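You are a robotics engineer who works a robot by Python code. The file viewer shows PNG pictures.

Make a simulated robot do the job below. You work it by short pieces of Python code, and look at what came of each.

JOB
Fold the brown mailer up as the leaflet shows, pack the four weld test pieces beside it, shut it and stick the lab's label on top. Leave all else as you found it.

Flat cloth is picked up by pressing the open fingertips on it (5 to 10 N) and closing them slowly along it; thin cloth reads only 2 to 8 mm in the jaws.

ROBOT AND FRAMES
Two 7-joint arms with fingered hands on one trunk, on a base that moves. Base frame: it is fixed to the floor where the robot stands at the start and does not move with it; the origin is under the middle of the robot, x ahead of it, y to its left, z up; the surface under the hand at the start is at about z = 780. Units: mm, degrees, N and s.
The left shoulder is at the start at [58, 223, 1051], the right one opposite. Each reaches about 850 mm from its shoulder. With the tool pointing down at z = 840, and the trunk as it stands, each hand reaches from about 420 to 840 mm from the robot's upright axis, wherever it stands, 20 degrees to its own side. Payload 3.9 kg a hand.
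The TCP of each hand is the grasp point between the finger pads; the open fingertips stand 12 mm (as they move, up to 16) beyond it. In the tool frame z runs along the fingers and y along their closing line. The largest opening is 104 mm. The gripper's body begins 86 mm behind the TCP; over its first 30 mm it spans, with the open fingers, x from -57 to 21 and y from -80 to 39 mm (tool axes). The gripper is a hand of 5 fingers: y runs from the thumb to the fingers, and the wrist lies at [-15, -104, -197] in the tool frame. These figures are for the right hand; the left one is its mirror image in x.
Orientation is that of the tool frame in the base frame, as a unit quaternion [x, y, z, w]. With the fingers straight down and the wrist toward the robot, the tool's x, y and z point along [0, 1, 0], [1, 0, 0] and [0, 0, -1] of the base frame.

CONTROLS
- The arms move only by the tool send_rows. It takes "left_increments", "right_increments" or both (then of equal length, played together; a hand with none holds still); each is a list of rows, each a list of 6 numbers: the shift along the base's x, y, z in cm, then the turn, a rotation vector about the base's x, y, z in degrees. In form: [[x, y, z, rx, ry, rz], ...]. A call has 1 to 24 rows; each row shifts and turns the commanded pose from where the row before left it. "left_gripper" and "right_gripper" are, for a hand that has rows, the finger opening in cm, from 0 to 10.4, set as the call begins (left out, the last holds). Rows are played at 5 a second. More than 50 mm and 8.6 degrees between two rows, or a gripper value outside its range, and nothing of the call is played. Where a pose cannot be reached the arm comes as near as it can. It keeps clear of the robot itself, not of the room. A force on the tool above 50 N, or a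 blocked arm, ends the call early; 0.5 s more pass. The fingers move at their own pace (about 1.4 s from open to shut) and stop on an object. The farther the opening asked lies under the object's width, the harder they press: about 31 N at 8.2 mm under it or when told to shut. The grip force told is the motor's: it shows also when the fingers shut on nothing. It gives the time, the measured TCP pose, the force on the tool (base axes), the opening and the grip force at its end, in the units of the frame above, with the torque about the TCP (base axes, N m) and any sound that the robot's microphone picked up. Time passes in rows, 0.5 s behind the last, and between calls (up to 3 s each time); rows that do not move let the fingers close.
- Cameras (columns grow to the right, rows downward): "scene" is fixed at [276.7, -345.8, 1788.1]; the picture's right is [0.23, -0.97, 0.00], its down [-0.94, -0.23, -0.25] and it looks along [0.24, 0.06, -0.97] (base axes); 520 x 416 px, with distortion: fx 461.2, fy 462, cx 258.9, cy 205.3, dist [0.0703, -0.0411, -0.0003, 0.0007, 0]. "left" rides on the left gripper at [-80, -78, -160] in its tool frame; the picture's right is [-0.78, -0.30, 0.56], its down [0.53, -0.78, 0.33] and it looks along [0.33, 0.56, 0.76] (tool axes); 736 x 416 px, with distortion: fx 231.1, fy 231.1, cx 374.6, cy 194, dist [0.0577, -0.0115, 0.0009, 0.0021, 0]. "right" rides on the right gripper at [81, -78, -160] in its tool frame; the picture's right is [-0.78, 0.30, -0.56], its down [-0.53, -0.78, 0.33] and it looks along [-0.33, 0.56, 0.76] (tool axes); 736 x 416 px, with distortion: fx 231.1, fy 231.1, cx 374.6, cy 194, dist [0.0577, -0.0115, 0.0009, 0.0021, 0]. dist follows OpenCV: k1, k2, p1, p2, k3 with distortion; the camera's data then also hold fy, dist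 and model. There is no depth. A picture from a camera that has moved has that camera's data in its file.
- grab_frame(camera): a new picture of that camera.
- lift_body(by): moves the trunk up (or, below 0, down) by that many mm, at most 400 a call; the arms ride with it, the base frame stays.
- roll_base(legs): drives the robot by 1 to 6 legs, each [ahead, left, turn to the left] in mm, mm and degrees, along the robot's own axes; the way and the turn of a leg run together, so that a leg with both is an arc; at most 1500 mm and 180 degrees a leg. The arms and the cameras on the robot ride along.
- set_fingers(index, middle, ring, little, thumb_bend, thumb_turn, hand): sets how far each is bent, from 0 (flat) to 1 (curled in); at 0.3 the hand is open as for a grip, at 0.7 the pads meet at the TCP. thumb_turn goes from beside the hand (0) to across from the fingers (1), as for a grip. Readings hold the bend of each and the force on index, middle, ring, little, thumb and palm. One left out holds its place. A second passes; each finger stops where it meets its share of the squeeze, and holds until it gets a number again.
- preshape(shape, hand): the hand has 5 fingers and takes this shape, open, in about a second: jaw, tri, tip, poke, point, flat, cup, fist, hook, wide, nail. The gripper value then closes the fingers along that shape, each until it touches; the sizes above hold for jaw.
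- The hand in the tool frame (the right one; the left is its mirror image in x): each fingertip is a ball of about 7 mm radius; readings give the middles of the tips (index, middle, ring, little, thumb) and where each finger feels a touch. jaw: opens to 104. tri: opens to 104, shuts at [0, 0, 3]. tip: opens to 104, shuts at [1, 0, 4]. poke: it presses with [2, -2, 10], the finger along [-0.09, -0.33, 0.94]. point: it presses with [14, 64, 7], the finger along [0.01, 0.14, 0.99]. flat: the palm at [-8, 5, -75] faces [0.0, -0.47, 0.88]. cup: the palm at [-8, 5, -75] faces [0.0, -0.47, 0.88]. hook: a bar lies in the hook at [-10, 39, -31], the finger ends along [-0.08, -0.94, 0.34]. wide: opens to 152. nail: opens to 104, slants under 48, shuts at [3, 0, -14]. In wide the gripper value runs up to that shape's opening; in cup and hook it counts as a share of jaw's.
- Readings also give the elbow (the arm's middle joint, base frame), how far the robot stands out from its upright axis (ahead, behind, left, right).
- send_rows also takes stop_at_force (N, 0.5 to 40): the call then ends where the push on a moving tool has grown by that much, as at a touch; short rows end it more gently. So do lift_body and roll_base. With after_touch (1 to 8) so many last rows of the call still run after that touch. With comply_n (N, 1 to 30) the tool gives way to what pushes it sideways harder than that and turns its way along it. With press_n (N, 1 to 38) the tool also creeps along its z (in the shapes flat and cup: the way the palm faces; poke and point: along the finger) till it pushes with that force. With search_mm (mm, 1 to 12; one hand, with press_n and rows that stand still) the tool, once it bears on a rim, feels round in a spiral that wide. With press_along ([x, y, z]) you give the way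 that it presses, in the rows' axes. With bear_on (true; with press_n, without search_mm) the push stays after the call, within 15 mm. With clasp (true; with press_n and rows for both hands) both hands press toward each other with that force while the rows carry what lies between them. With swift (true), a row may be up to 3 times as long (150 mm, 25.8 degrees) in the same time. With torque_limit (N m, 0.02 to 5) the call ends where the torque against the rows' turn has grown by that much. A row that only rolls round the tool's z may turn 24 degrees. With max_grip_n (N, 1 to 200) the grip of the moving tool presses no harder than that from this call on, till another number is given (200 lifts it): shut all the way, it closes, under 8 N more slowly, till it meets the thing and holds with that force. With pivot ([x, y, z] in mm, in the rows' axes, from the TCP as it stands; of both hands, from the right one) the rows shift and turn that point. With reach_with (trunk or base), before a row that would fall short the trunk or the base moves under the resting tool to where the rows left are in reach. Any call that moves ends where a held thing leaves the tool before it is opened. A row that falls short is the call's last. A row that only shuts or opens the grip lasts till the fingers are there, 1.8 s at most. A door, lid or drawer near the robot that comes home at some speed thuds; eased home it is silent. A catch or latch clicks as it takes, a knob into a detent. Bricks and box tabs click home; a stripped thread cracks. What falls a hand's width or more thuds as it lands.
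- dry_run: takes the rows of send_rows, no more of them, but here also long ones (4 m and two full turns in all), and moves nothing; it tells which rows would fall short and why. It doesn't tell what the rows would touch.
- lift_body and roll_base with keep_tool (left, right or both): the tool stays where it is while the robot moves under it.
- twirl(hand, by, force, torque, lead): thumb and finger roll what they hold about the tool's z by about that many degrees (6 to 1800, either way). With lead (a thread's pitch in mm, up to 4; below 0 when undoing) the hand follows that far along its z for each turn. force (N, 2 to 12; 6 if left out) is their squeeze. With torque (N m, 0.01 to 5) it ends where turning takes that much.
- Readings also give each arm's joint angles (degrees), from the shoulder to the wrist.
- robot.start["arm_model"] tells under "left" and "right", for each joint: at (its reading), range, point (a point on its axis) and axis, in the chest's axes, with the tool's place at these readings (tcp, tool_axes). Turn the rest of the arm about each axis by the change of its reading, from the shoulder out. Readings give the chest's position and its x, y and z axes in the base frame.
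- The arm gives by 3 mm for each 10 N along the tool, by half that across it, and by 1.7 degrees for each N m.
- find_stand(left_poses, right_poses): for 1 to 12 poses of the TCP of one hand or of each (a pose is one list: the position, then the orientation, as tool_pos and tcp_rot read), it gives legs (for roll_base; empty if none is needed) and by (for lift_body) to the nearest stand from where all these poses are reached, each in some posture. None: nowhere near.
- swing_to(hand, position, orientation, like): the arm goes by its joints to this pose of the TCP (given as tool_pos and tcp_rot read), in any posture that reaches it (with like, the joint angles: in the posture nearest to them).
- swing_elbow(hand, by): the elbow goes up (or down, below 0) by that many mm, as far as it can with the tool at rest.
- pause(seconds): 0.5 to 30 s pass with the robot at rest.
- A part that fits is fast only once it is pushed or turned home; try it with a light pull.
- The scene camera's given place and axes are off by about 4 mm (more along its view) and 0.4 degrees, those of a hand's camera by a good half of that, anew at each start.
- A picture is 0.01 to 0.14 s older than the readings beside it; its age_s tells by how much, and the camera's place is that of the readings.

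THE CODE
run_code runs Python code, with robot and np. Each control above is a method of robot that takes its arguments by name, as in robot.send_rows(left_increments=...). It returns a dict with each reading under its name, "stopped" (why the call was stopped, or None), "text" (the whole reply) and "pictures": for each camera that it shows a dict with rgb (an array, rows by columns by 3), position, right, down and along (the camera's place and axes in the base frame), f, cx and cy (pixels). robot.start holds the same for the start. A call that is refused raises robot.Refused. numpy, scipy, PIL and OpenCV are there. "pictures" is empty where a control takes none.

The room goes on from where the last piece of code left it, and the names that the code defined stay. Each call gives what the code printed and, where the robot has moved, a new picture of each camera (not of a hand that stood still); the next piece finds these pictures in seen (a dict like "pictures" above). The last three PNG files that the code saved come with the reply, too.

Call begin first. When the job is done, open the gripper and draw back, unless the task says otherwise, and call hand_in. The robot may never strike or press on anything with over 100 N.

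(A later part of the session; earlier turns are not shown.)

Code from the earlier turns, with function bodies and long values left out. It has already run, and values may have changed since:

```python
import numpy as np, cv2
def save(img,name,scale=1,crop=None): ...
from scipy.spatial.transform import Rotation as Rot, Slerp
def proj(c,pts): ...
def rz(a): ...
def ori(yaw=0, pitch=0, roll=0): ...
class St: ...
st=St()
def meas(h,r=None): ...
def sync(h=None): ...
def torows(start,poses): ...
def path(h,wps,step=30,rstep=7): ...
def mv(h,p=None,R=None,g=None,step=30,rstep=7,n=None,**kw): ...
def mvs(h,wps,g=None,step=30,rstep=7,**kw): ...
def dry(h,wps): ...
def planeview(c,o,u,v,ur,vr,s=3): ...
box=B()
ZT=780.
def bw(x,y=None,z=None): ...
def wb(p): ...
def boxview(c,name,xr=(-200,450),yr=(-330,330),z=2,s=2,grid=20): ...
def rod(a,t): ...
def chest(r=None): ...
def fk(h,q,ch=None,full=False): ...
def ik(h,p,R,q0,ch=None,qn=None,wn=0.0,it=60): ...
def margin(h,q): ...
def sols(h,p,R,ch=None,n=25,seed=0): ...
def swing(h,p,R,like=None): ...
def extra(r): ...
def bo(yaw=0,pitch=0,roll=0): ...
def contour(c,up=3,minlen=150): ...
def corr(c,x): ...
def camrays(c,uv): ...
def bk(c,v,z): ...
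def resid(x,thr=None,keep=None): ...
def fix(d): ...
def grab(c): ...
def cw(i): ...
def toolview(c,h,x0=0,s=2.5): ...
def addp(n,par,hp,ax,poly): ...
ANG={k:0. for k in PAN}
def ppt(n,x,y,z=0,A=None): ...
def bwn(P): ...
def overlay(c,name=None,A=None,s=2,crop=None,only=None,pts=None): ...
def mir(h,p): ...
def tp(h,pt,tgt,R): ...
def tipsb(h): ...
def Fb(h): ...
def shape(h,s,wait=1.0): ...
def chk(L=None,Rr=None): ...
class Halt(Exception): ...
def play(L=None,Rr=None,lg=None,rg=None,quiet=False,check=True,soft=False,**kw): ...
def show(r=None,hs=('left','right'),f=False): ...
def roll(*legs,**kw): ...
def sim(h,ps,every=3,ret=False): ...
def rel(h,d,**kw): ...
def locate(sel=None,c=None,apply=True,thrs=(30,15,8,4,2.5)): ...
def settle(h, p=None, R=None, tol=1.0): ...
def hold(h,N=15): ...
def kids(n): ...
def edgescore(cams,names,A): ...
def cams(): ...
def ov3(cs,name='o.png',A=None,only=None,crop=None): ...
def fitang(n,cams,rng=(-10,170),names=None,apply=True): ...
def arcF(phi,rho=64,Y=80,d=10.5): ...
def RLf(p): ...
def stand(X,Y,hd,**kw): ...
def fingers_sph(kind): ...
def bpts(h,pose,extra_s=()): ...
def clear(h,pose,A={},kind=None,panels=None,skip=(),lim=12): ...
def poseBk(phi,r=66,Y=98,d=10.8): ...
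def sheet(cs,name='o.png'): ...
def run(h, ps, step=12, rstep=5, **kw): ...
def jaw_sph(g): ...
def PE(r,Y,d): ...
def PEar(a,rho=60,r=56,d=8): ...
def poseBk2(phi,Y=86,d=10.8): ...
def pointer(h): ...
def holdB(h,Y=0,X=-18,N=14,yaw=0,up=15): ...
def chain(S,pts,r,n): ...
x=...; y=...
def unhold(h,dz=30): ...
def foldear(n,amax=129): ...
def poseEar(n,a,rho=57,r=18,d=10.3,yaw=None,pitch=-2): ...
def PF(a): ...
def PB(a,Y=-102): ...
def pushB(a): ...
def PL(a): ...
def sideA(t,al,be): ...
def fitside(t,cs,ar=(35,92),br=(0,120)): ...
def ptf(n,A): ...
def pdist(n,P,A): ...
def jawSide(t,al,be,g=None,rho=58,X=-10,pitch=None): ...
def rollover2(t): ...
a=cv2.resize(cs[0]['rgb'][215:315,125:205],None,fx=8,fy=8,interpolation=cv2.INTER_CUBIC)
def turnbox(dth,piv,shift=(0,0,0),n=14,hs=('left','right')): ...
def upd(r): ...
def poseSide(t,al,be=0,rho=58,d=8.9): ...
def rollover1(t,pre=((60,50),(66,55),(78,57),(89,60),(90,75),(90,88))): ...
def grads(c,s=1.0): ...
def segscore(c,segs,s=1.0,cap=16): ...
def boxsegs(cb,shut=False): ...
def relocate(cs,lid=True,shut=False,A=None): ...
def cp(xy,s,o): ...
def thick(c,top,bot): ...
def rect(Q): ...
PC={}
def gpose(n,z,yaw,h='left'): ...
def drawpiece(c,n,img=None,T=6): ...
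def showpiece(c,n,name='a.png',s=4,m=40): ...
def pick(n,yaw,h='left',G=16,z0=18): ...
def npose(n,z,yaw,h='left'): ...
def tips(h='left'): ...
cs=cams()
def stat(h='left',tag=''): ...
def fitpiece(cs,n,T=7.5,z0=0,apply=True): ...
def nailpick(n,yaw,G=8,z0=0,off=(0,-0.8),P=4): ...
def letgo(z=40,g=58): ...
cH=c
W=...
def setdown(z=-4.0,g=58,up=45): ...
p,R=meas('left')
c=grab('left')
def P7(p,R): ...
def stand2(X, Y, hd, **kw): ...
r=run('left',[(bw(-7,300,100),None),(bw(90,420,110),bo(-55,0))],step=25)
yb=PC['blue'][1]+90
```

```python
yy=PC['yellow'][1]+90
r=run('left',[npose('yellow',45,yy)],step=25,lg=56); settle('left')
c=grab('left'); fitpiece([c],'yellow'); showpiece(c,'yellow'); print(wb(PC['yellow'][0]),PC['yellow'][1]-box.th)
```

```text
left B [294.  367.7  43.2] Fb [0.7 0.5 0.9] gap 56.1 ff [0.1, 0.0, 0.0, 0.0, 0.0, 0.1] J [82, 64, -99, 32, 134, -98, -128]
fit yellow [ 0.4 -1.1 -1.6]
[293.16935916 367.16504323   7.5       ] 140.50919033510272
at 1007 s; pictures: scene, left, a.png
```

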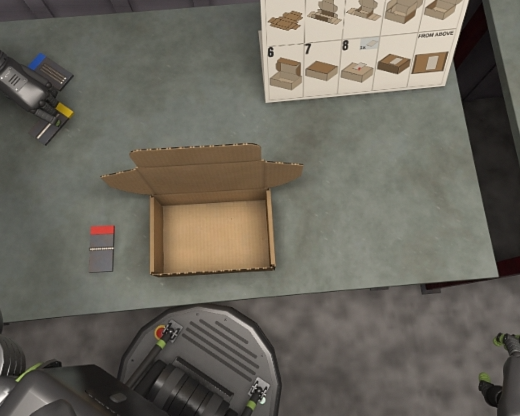

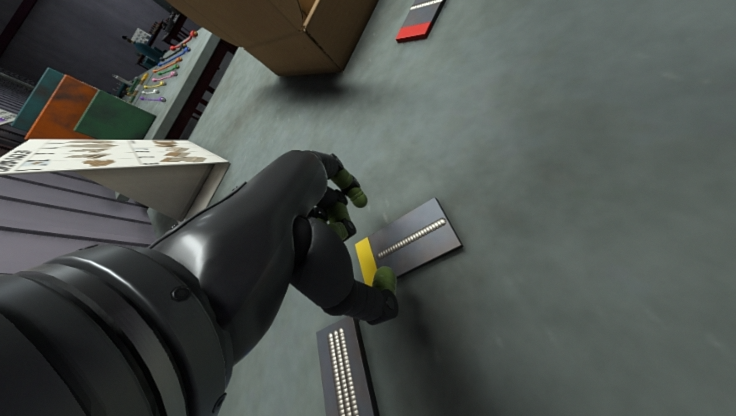

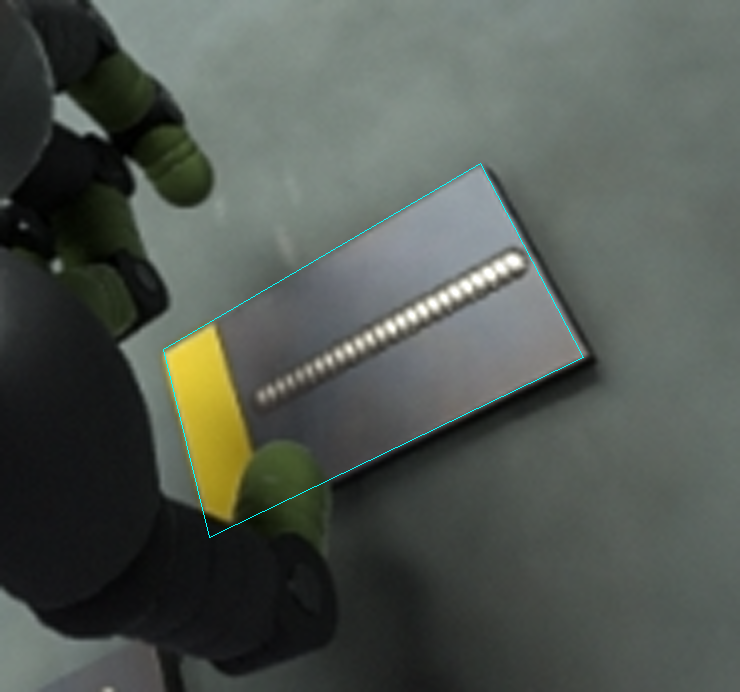

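```python
def toped(via,zt=2.5):
    rc=wb(PC['red'][0]); ry_=PC['red'][1]+90; R=ori(ry_,0.7)
    tgt=lambda dy,z: np.r_[(PC['red'][0]-R@np.array([0,dy,0]))[:2],ZT+z]
    W=via+[(tgt(80,zt),R),(tgt(72,zt+10),R,2),(tgt(0,zt+10),R,5)]
    return W,tgt(0,-1)
def layon(pd):
    r=mv('left',pd,step=2,stop_at_force=4.5,check=False,soft=True,quiet=True); stat(tag='laid')
    p,R=meas('left'); sync('left')
    r=mv('left',p+[0,0,4],n=3,g=58,check=False,soft=True,quiet=True); r=mv('left',n=2,check=False,soft=True,quiet=True); stat(tag='open')
    r=run('left',[(np.r_[p[:2],ZT+55],None)],step=12,quiet=True)
yy=PC['yellow'][1]+90
W,pd=toped([(bw(130,345,2.5),bo(-105,0.7))])
print(chk(path('left',[npose('yellow',-6,yy)]+W,20,5),None))
nailpick('yellow',yy,G=18)
upd(robot.pause(seconds=0.5)); stat()
if st.r['left_force'][2]<-1.3:
    r=play(L=path('left',W,20,5),soft=True,quiet=True,check=False); print(r['stopped']); stat()
    if not r['bad']: layon(pd)
c=grab('left'); showpiece(c,'red')
```

```text
True
  | stopped in row 10 (left hand): the force on the tool changed by as much as was asked; the commanded pose now lies on the row's line, as far along as the tool got
STOPPED: stopped in row 10 (left hand): the force on the tool changed by as much as was asked; the 
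left B [293.5 368.6   0.4] Fb [0.1 0.4 1.1] gap 56.1 ff [0.0, 0.0, 0.0, 0.1, 1.0, 0.0] J [74, 53, -97, 11, 136, -103, -139]
   touchB [None, None, None, None, [318.1, 391.6, -1.1]]
touch z0.4 Fz 1.1 gap 56.1 ff [0.0, 0.0, 0.0, 0.1, 1.0] tipz [ 9.2 47.1 54.8  8.7] tipy [34.7, -4.2, -7.4, -35.9] touch [None, None, None, None, [4.1, -33.4, 0.9]]
press z0.0 Fz 3.8 gap 56.0 ff [0.1, 0.0, 0.0, 0.0, 4.5] tipz [ 8.6 46.7 54.4  8.4] tipy [34.7, -4.2, -7.4, -35.9] touch [None, None, None, None, [4.6, -32.8, 0.0]]
50 z-1.9 Fz 4.8 gap 53.4 ff [7.3, 0.0, 0.0, 0.0, 12.1] tipz [ 8.7 56.5 63.4  8. ] tipy [29.6, -2.4, -4.9, -30.3] touch [[-1.1, 25.1, -9.9], None, None, None, [0.4, -24.8, -8.8]]
shut z-3.5 Fz 5.1 gap 51.3 ff [14.8, 0.0, 0.0, 0.1, 16.7] tipz [ 7.6 55.2 61.7  9.5] tipy [29.2, -3.2, -4.9, -30.0] touch [[-1.0, 25.5, -11.2], None, None, None, [1.6, -25.3, -10.7]]
press z-3.5 Fz 3.4 gap 51.3 ff [14.7, 0.0, 0.0, 0.0, 16.7] tipz [ 7.6 55.2 61.7  9.5] tipy [29.2, -3.2, -4.9, -30.0] touch [[-0.3, 25.4, -11.3], None, None, None, [1.2, -25.1, -11.0]]
lift z3.8 Fz -3.0 gap 51.5 ff [12.8, 0.0, 0.1, 0.0, 12.4] tipz [15.  62.5 69.  15.1] tipy [29.2, -3.2, -4.9, -29.5] touch [[-1.0, 24.8, -11.1], None, None, None, [0.2, -24.9, -10.7]]
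 z3.8 Fz -3.2 gap 51.5 ff [12.8, 0.0, 0.0, 0.1, 12.3] tipz [15.  62.5 69.1 15.1] tipy [29.2, -3.2, -4.9, -29.5] touch [[-1.6, 25.3, -11.2], None, None, None, [0.6, -25.1, -10.9]]
None
 z12.3 Fz -1.5 gap 52.2 ff [11.7, 0.1, 0.1, 0.0, 11.7] tipz [23.6 71.1 77.6 24. ] tipy [27.9, -3.2, -4.9, -29.8] touch [[0.0, 24.2, -9.5], None, None, None, [1.9, -25.6, -4.4]]
  | stopped in row 3 (left hand): the force on the tool changed by as much as was asked; the commanded pose now lies on the row's line, as far along as the tool got
STOPPED: stopped in row 3 (left hand): the force on the tool changed by as much as was asked; the c
left B [ -6.7 251.   12. ] Fb [ 0.4  0.3 -2.8] gap 52.2 ff [11.3, 0.1, 0.0, 0.1, 12.2, 0.1] J [44, 105, -85, 136, 92, -17, -38]
   touchB [[-5.9, 227.2, 21.5], None, None, None, [-5.1, 276.7, 15.9]]
laid z12.0 Fz -2.8 gap 52.2 ff [11.3, 0.1, 0.0, 0.1, 12.2] tipz [23.2 70.8 77.3 23.8] tipy [27.9, -3.2, -4.9, -29.8] touch [[0.4, 23.9, -9.3], None, None, None, [1.9, -25.7, -4.1]]
open z15.5 Fz 0.4 gap 58.1 ff [0.0, 0.0, 0.0, 0.0, 0.0] tipz [21.8 63.1 70.7 22.2] tipy [35.7, -3.8, -7.3, -36.9] touch []
at 1031 s; pictures: scene, left, a.png
```

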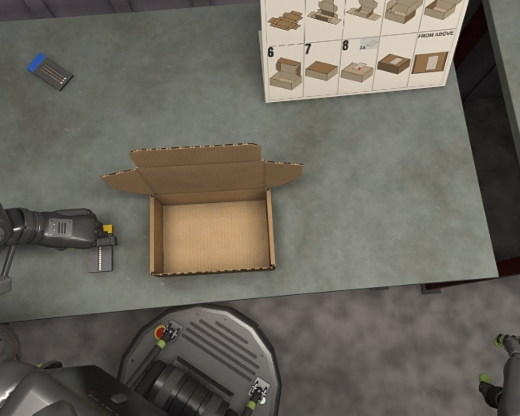

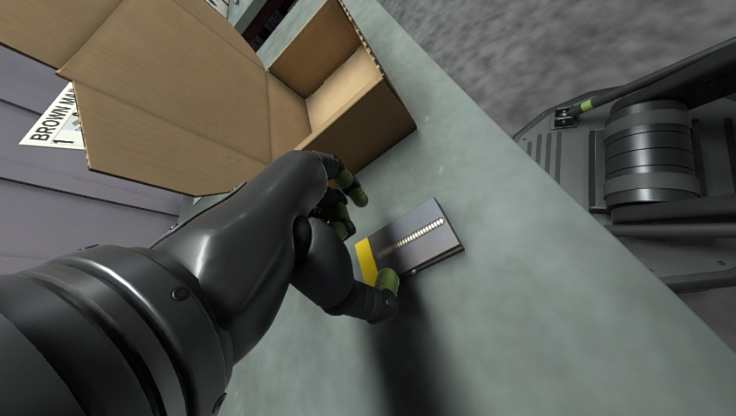

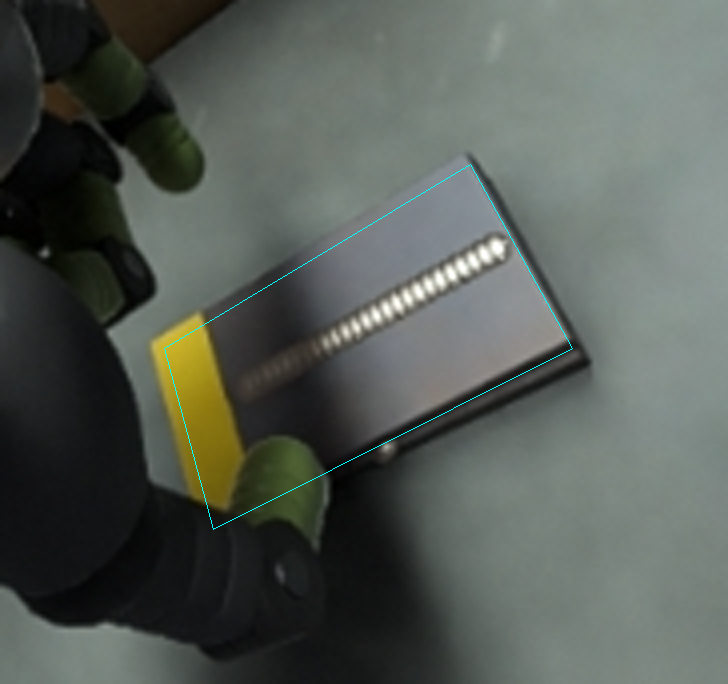

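```python
cA=c
shape('left','jaw',0.3); r=mv('left',n=2,g=64,quiet=True)
r=run('left',[(bw(-7,249,60),None)],quiet=True)
x,y,a=st.r['robot x, y, heading']; d=rz(-a)[:2,:2]@(bw(-513,68,0)[:2]-[x,y])
roll([d[0],d[1],0],[0,0,box.th-a],keep_tool='left'); show()
PC['yellow']=(PC['red'][0]+[0,0,8],PC['red'][1])
r=run('left',[gpose('yellow',58,PC['yellow'][1]+90)],quiet=True); settle('left')
c=grab('left'); 
def drawpiece(c,n,img=None,T=6):
    cen,yaw=PC[n]; Q=np.array([[50,25,0],[50,-25,0],[-50,-25,0],[-50,25,0.]])@rz(yaw).T+cen
    return proj(c,Q)
PC['yellow']=(PC['red'][0]+[0,0,8],PC['red'][1]); showpiece(c,'yellow'); showpiece(c,'red','b.png')
```

```text
Traceback (most recent call last):
  File "code117", line 2, in <module>
    shape('left','jaw',0.3); r=mv('left',n=2,g=64,quiet=True)
    ~~~~~^^^^^^^^^^^^^^^^^^
  File "code19", line 44, in shape
    if wait: upd(robot.pause(seconds=wait))
                 ~~~~~~~~~~~^^^^^^^^^^^^^^
Refused: 0.3 is not a number from 0.5 to 30
at 1032 s; pictures: scene, left
```

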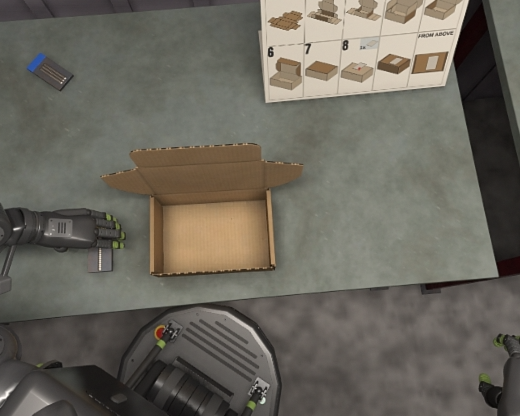

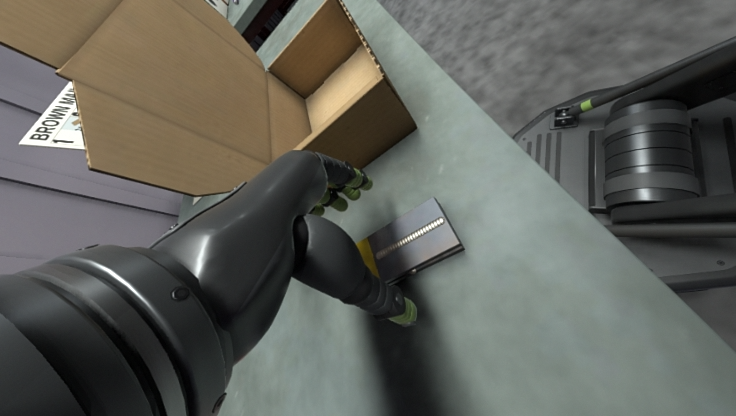

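```python
r=mv('left',n=2,g=64,quiet=True)
def backstand():
    x,y,a=st.r['robot x, y, heading']; d=rz(-a)[:2,:2]@(bw(-513,68,0)[:2]-[x,y])
    roll([d[0],d[1],0],[0,0,box.th-a],keep_tool='left'); show()
backstand()
PC['yellow']=(PC['red'][0]+[0,0,8],PC['red'][1])
r=run('left',[gpose('yellow',58,PC['yellow'][1]+90)],quiet=True); settle('left')
c=grab('left'); 
def drawpiece(c,n,img=None,T=6):
    cen,yaw=PC[n]; Q=np.array([[50,25,0],[50,-25,0],[-50,-25,0],[-50,25,0.]])@rz(yaw).T+cen
    return proj(c,Q)
showpiece(c,'yellow',s=6); showpiece(c,'red','b.png',s=6)
```

```text
robot [-86.0, -286.4, 16.7] [-510.   69.    0.] None
left B [ -4.7 245.4  55.7] Fb [0.  0.1 0. ] gap 64.6 ff [0.0, 0.1, 0.0, 0.0, 0.0, 0.0] J [73, 46, -75, 82, 108, -68, -62]
right B [ -91.6 -336.9  239.7] Fb [-0.3  0.3 -0.9] gap 45.7 ff [0.1, 0.0, 0.0, 0.0, 0.0, 0.0] J [48, 106, -40, 127, 75, -40, 35]
at 1045 s; pictures: scene, right, left, a.png, b.png
```

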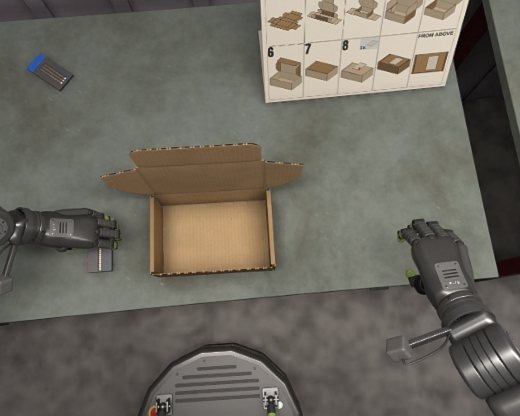

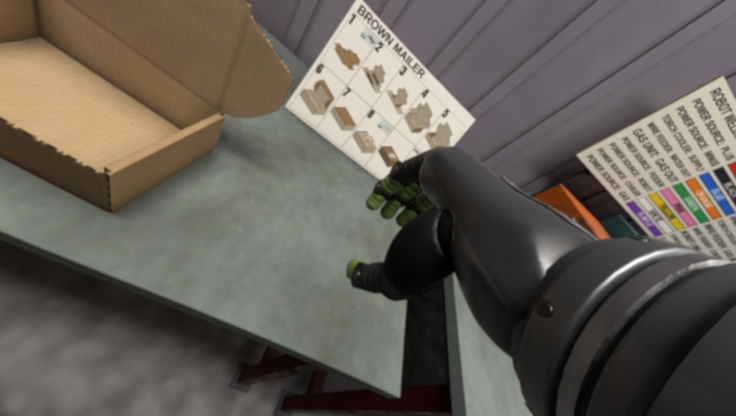

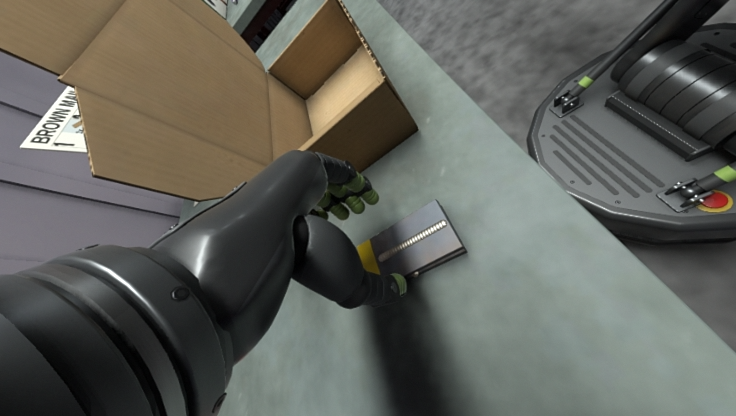

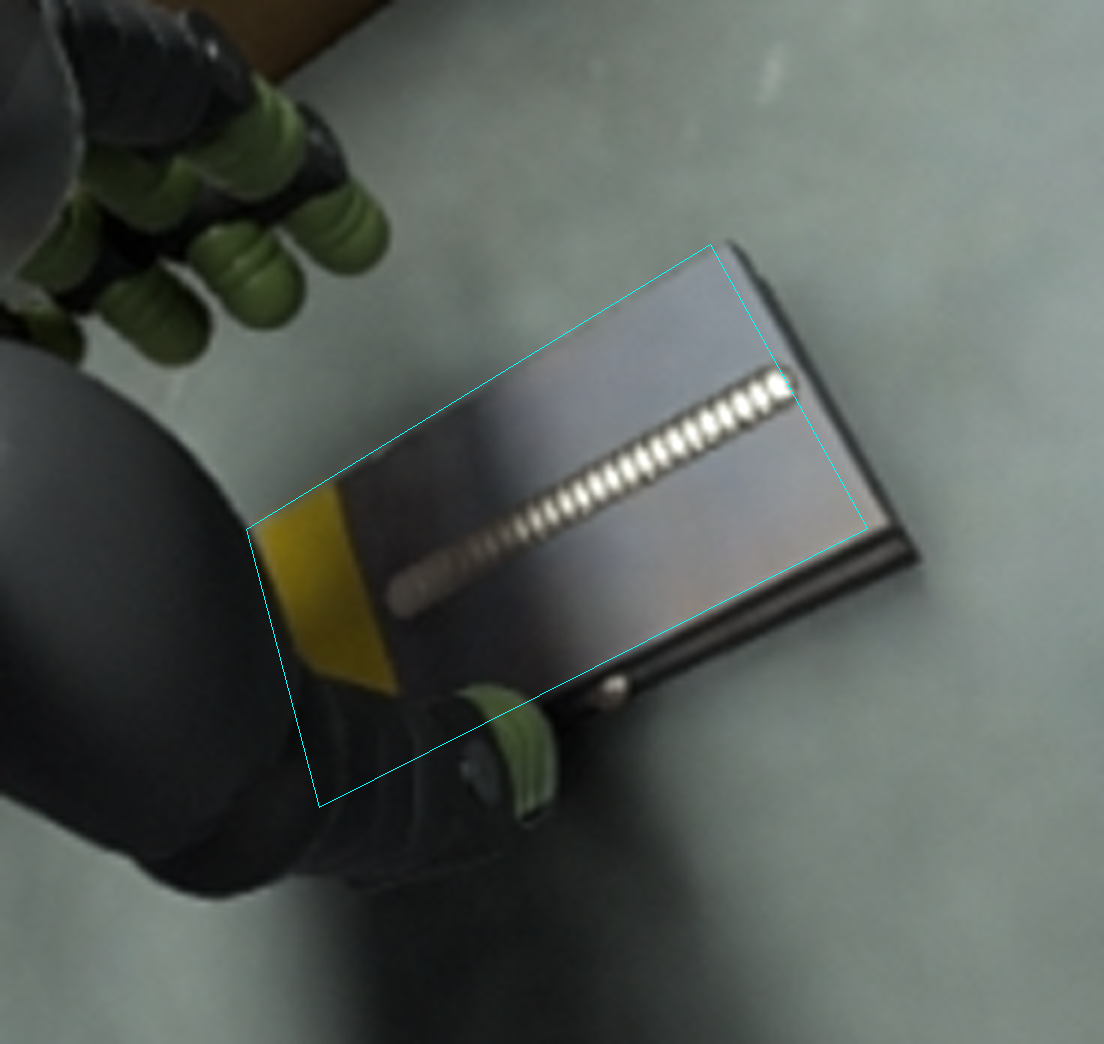

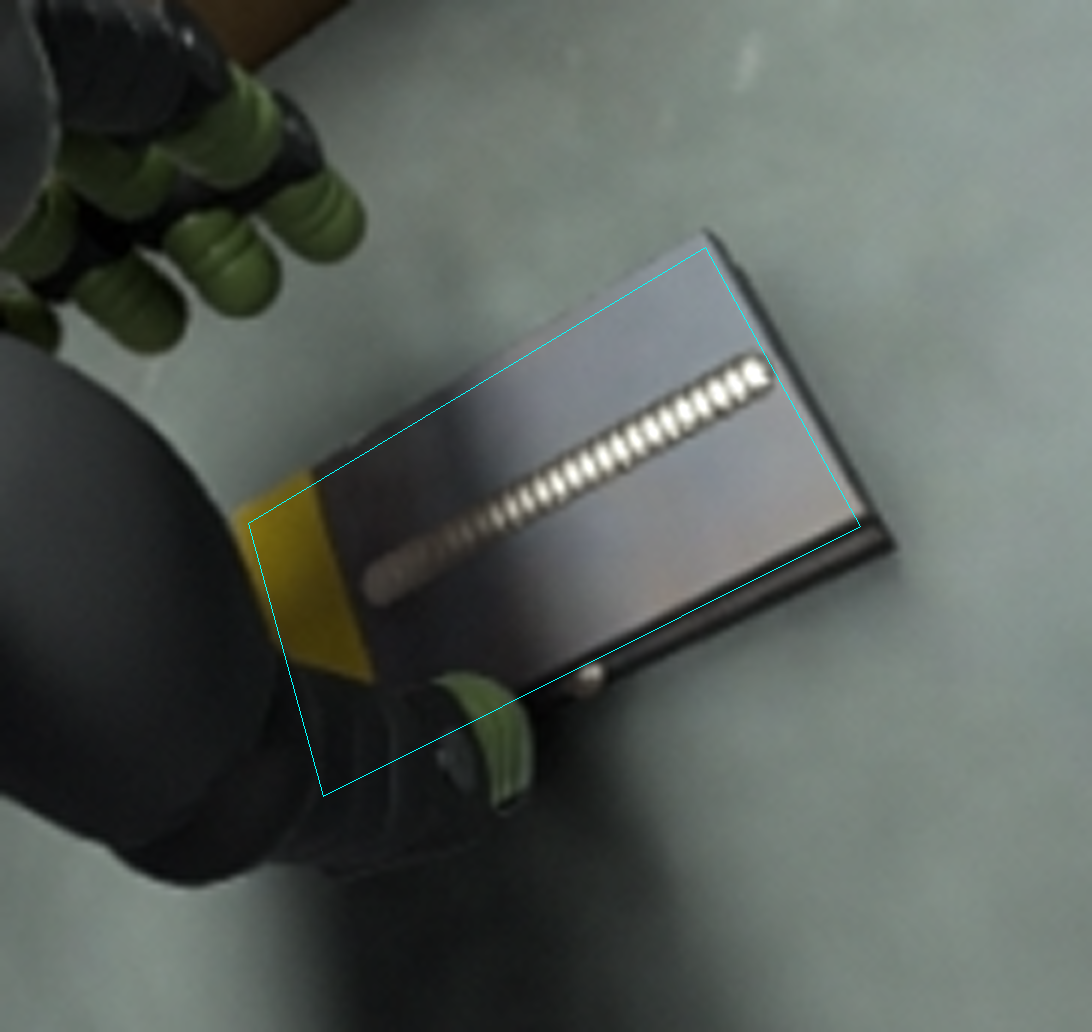

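```python
cen,yw=PC['yellow']; PC['yellow']=(cen+rz(yw)@np.array([2.5,0,0]),yw)
def deep(n,z=16.3,G=25):
    yw=PC[n][1]+90
    run('left',[gpose(n,z+6,yw)],step=10,lg=64,quiet=True); settle('left',*gpose(n,z,yw)); settle('left'); stat(tag='at')
    r=mv('left',n=8,g=0,max_grip_n=G,check=False,soft=True,quiet=True); stat(tag='shut')
    p,R=st.cmd['left']
    r=mv('left',p+[0,0,7],step=3.5,check=False,soft=True,quiet=True); stat(tag='lift')
deep('yellow')
cH=grab('left'); p,R=st.cmd['left']
W=[]
for k in range(3):
    W+=[(p+[0,0,10],None,1),(p,None,1),(p+[0,0,10],None,1),(p,None,1),(p+[-5,20,2],None,1),(p+[0,0,2],None,1),(p+[5,-20,2],None,1),(p+[0,0,0],None,1)]
for k in range(2):
    r=play(L=path('left',W),soft=True,quiet=True,check=False); print(r['stopped']); stat()
c=grab('left'); save(np.hstack([cH['rgb'][150:330,320:480],c['rgb'][150:330,320:480]]),'a.png',4)
```

```text
at z15.0 Fz -0.7 gap 64.6 ff [0.0, 0.0, 0.1, 0.0, 0.0] tipz [10.3 11.4 15.9 12.1] tipy [39.2, 39.4, 39.6, -40.4] touch []
shut z15.7 Fz 0.0 gap 39.0 ff [12.2, 7.3, 3.7, 0.0, 24.4] tipz [10.4 11.4 15.9 12.9] tipy [27.0, 27.0, 28.1, -31.9] touch [[-6.0, 22.7, 4.1], [10.8, 22.3, 4.5], [27.0, 22.2, -0.3], None, [-1.3, -28.2, 2.6]]
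lift z20.4 Fz -2.5 gap 37.9 ff [13.0, 7.2, 3.9, 0.0, 24.1] tipz [15.2 16.1 20.7 17.5] tipy [27.0, 27.0, 28.1, -31.9] touch [[-5.7, 23.0, 3.8], [11.3, 22.1, 4.3], [27.3, 21.9, 0.7], None, [-0.9, -27.4, 3.3]]
None
 z21.9 Fz -2.9 gap 37.8 ff [13.6, 7.2, 2.8, 0.0, 23.7] tipz [16.7 17.7 22.3 18.9] tipy [27.0, 27.0, 28.1, -31.9] touch [[-5.7, 22.8, 3.9], [10.8, 22.4, 3.8], [26.6, 22.2, 0.4], None, [-1.1, -27.0, 3.4]]
None
 z23.2 Fz -3.8 gap 37.8 ff [13.4, 7.0, 2.9, 0.0, 23.5] tipz [18.  18.9 23.5 20.3] tipy [27.0, 27.0, 28.1, -31.9] touch [[-6.1, 22.7, 4.2], [10.6, 22.3, 4.4], [26.4, 22.0, -0.2], None, [-1.0, -26.8, 3.6]]
at 1062 s; pictures: scene, left, a.png
```

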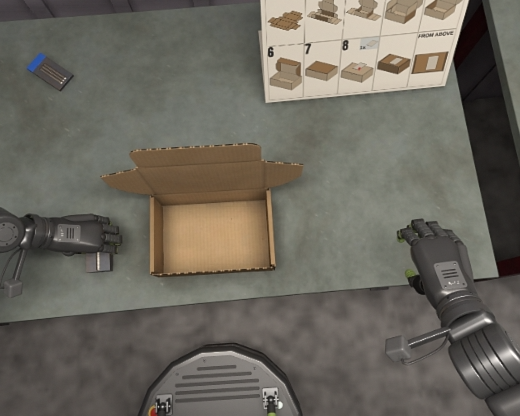

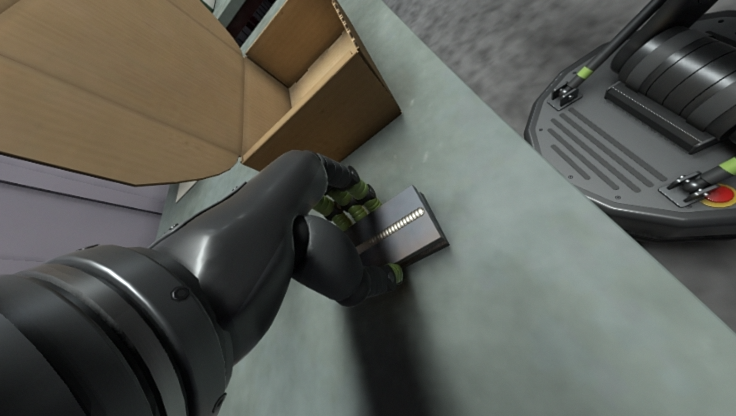

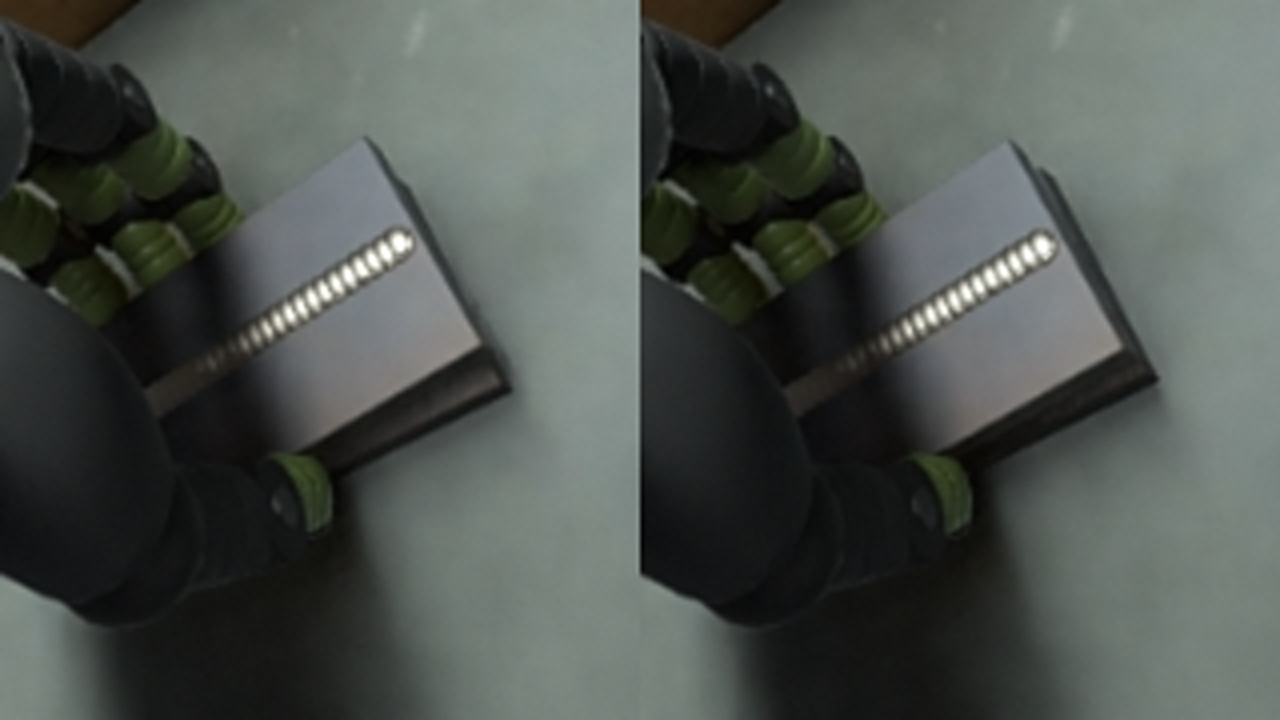

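```python
def intobox(Y,zrel,X=-4):
    R=bo(-90,0); p0=wb(st.cmd['left'][0])
    W=[(bw(p0[0],p0[1],112),R),(bw(X,Y,112),R),(bw(X,Y,zrel+9),R)]
    ps=path('left',W,18,5); bad={}
    for q in ps:
        for k,v in clear('left',q,ANG,jaw_sph(50),['F','Bk','lid','tuck','wL','wR','iL','iR','rL','rR'],lim=8).items():
            if 'table' not in k: bad[k]=min(bad.get(k,99),v)
    print('clear',bad)
    if bad and min(bad.values())<3: raise Halt('tight')
    r=play(L=ps,quiet=True); stat(tag='over')
    r=mv('left',bw(X,Y,zrel),step=2,check=False,soft=True,quiet=True); stat(tag='low')
intobox(-38,16.5)
cs=cams(); sheet(cs)
```

```text
clear {}
  | heard: thud
  | stopped in row 12 (left hand): the held thing left the tool; the commanded pose is now the measured one
STOPPED: stopped in row 12 (left hand): the held thing left the tool; the commanded pose is now the
left B [-10.7 160.6 111.7] Fb [ 0.8 -0.5  0.2] gap 9.8 ff [0.0, 0.0, 0.0, 0.0, 0.0, 0.1] J [78, 38, -74, 86, 103, -68, -47]
SOUND heard thud
Traceback (most recent call last):
  File "code120", line 12, in <module>
    intobox(-38,16.5)
    ~~~~~~~^^^^^^^^^^
  File "code120", line 10, in intobox
    r=play(L=ps,quiet=True); stat(tag='over')
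  File "code21", line 15, in play
    if r['bad'] and not soft and not (r['stopped'] and 'as much as was asked' in r['stopped']): raise Halt('move ended early')
                                                                                                ^^^^^^^^^^^^^^^^^^^^^^^^^^^^^^
Halt: move ended early
at 1065 s; pictures: scene, left
```

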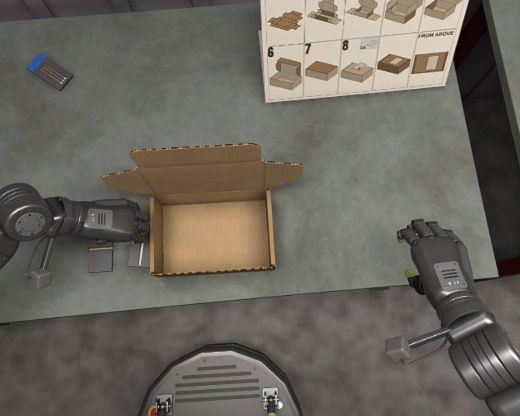

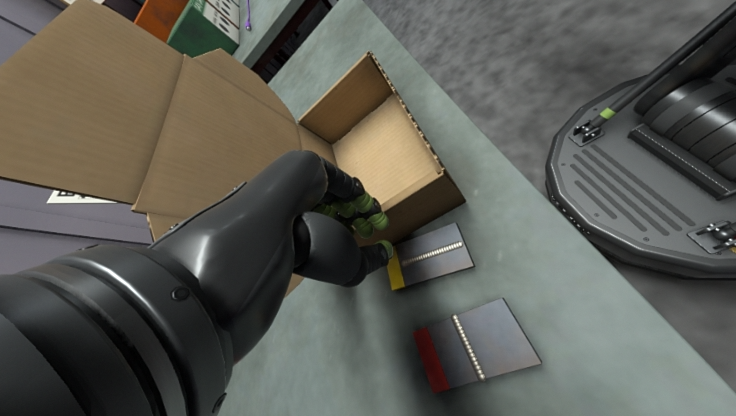

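```python
r=run('left',[(bw(-10,260,130),None)],lg=60,step=20)
cs=cams(); relocate(cs); ov3(cs)
c=cs[2]; boxview(c,'t.png',xr=(-100,100),yr=(100,330),z=8,s=4)
```

```text
left B [ -7.2 258.5 129. ] Fb [-1.   0.7  0.4] gap 60.8 ff [0.1, 0.1, 0.0, 0.0, 0.0, 0.0] J [78, 48, -71, 84, 110, -75, -58]
relocate [-0.2  1.2 -0.2  0.1] [ 422.3 -203.3    0. ] 16.6
at 1067 s; pictures: scene, left, o.png, t.png
```

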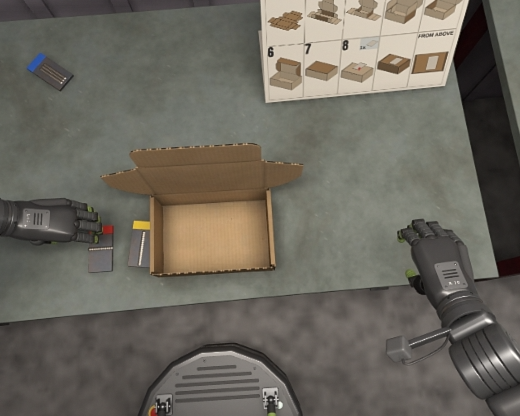

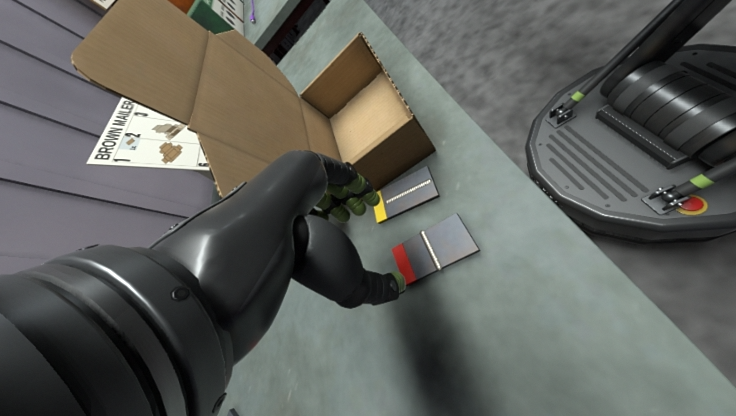

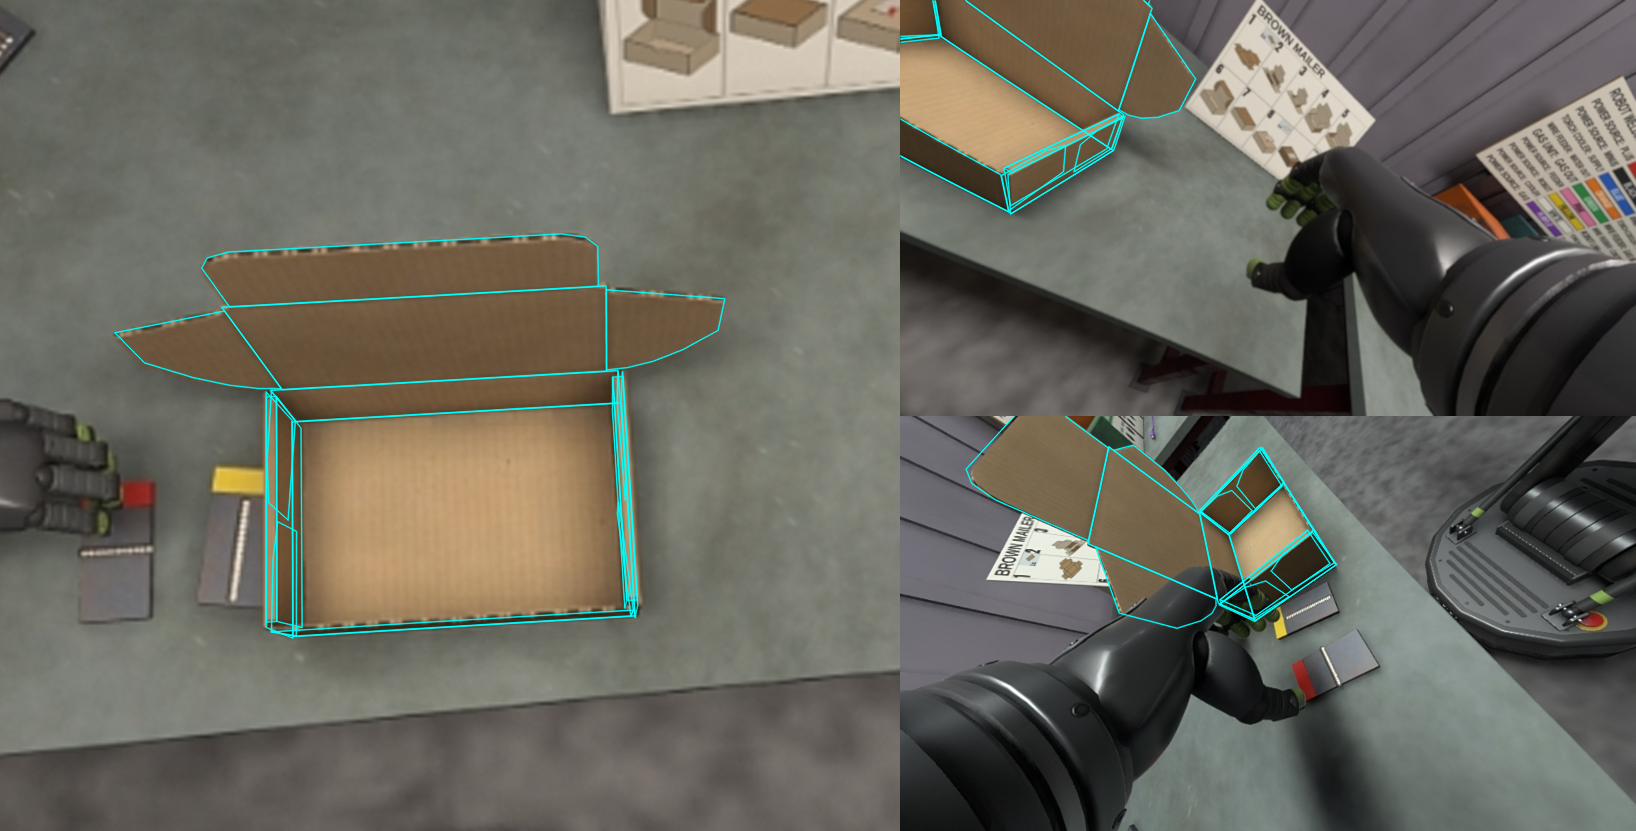

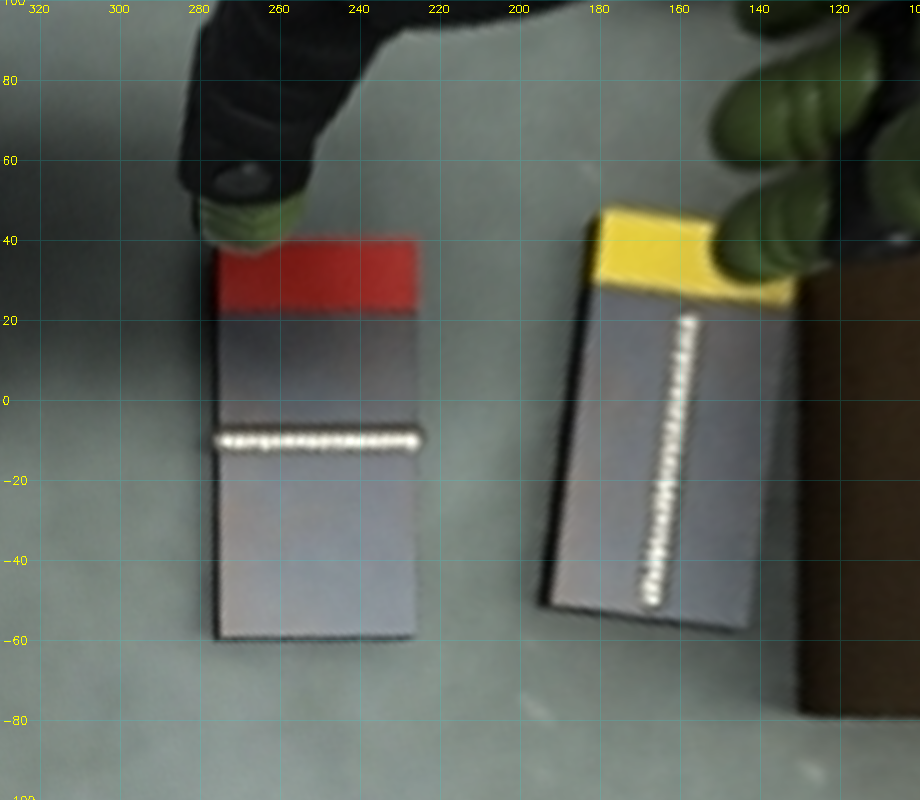

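```python
PC['yellow']=(bw(-4.5,161,7.5),box.th+173); PC['red']=(bw(-9.5,250,7.5),box.th+180)
fitpiece([c],'yellow'); fitpiece([c],'red')
r=run('left',[(bw(-40,330,170),bo(-20,0))],step=30)
r=run('right',[(bw(-190,-380,250),None)],step=30)
stand(-520,470,0); show()
r=run('left',[(bw(90,770,110),bo(0,0))],step=30); settle('left')
cL1=grab('left'); boxview(cL1,'t.png',xr=(-200,520),yr=(480,1000),z=8,s=1.8,grid=50)
```

```text
fit yellow [ 1.6  0.7 -0.3]
fit red [ 1.6 -0.5  0.4]
left B [-40.2 329.4 169.8] Fb [-0.  -0.1 -0.2] gap 60.8 ff [0.1, 0.1, 0.1, 0.0, 0.0, 0.0] J [80, 70, -72, 117, 71, -64, 30]
right B [-192.1 -383.8  251.5] Fb [-0.1  0.1  0.2] gap 45.7 ff [0.0, 0.0, 0.1, 0.1, 0.0, 0.0] J [60, 129, -61, 132, 104, -26, 4]
  off cmd right [-0.9 -4.2  1.5] 0.1
robot [-210.6, 87.4, 17.0] [-523.  460.    0.] None
left B [-50.9 732.1 170.2] Fb [ 0.  -0.9  0. ] gap 60.8 ff [0.1, 0.0, 0.0, 0.0, 0.1, 0.0] J [81, 70, -72, 117, 71, -64, 30]
right B [-200.    17.4  250.9] Fb [-0.1 -0.4 -0.5] gap 45.7 ff [0.0, 0.1, 0.1, 0.0, 0.0, 0.1] J [60, 129, -60, 132, 104, -26, 4]
left B [ 89.8 771.7 110. ] Fb [-0.2 -0.8  0.4] gap 60.8 ff [0.0, 0.0, 0.0, 0.0, 0.1, 0.0] J [78, 51, -75, 85, 59, -61, 37]
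at 1079 s; pictures: scene, right, left, t.png
```

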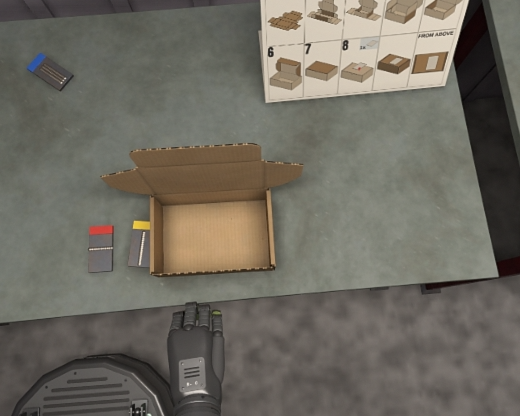

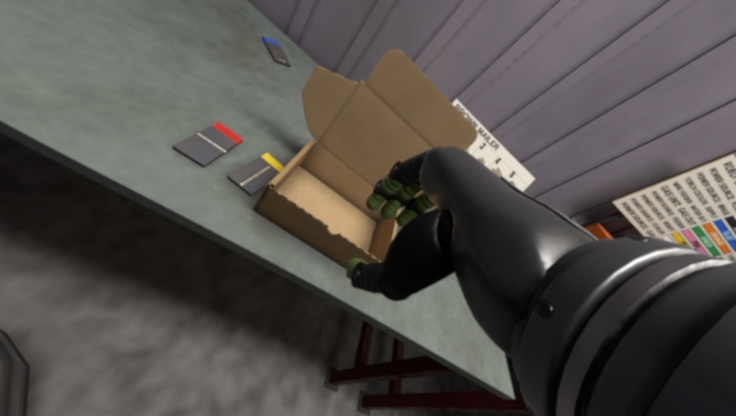

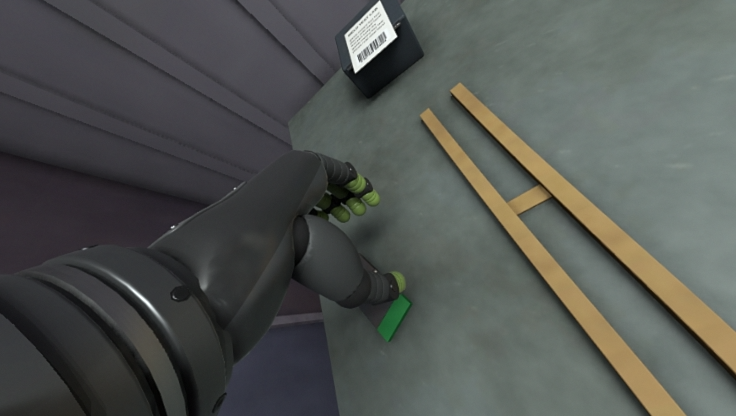

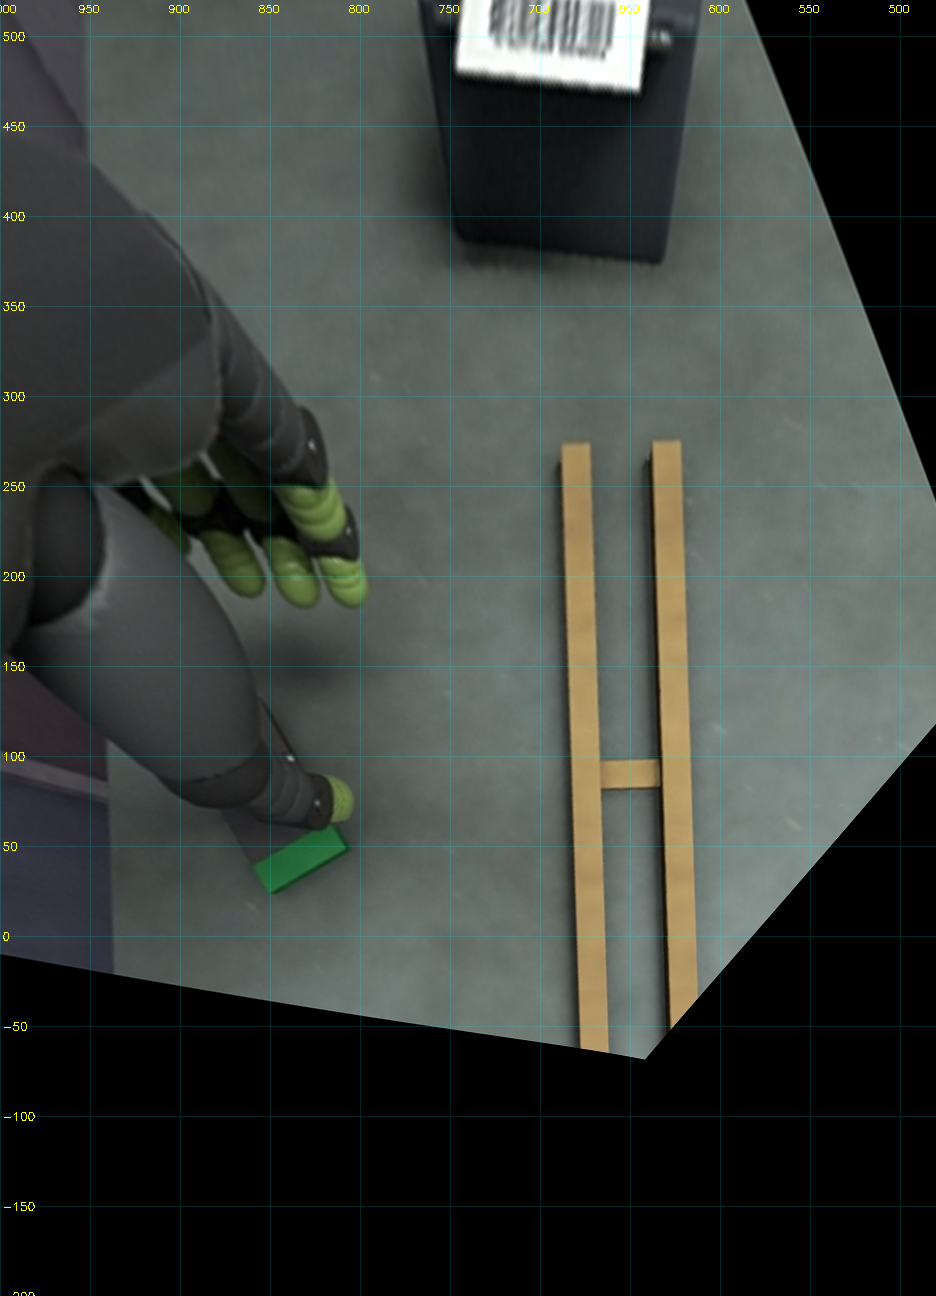

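```python
r=run('left',[(bw(130,860,90),bo(-45,0))],step=30); settle('left')
cL2=grab('left')
save(cL1['rgb'],'a.png',8,(405,70,485,135))
uv=proj(cL2,np.array([bw(272,655,8)]))[0].astype(int); o2=(uv[0]-40,uv[1]-35); print(o2); save(cL2['rgb'],'b.png',8,(o2[0],o2[1],o2[0]+80,o2[1]+70))
boxview(cL2,'t.png',xr=(-200,520),yr=(480,1000),z=8,s=1.8,grid=50)
```

```text
left B [131.3 858.6  90.3] Fb [-0.  -0.7  1.3] gap 60.8 ff [0.0, 0.0, 0.0, 0.1, 0.0, 0.0] J [80, 36, -62, 27, 100, -70, -63]
(np.int64(340), np.int64(64))
at 1082 s; pictures: scene, left, a.png, b.png, t.png
```

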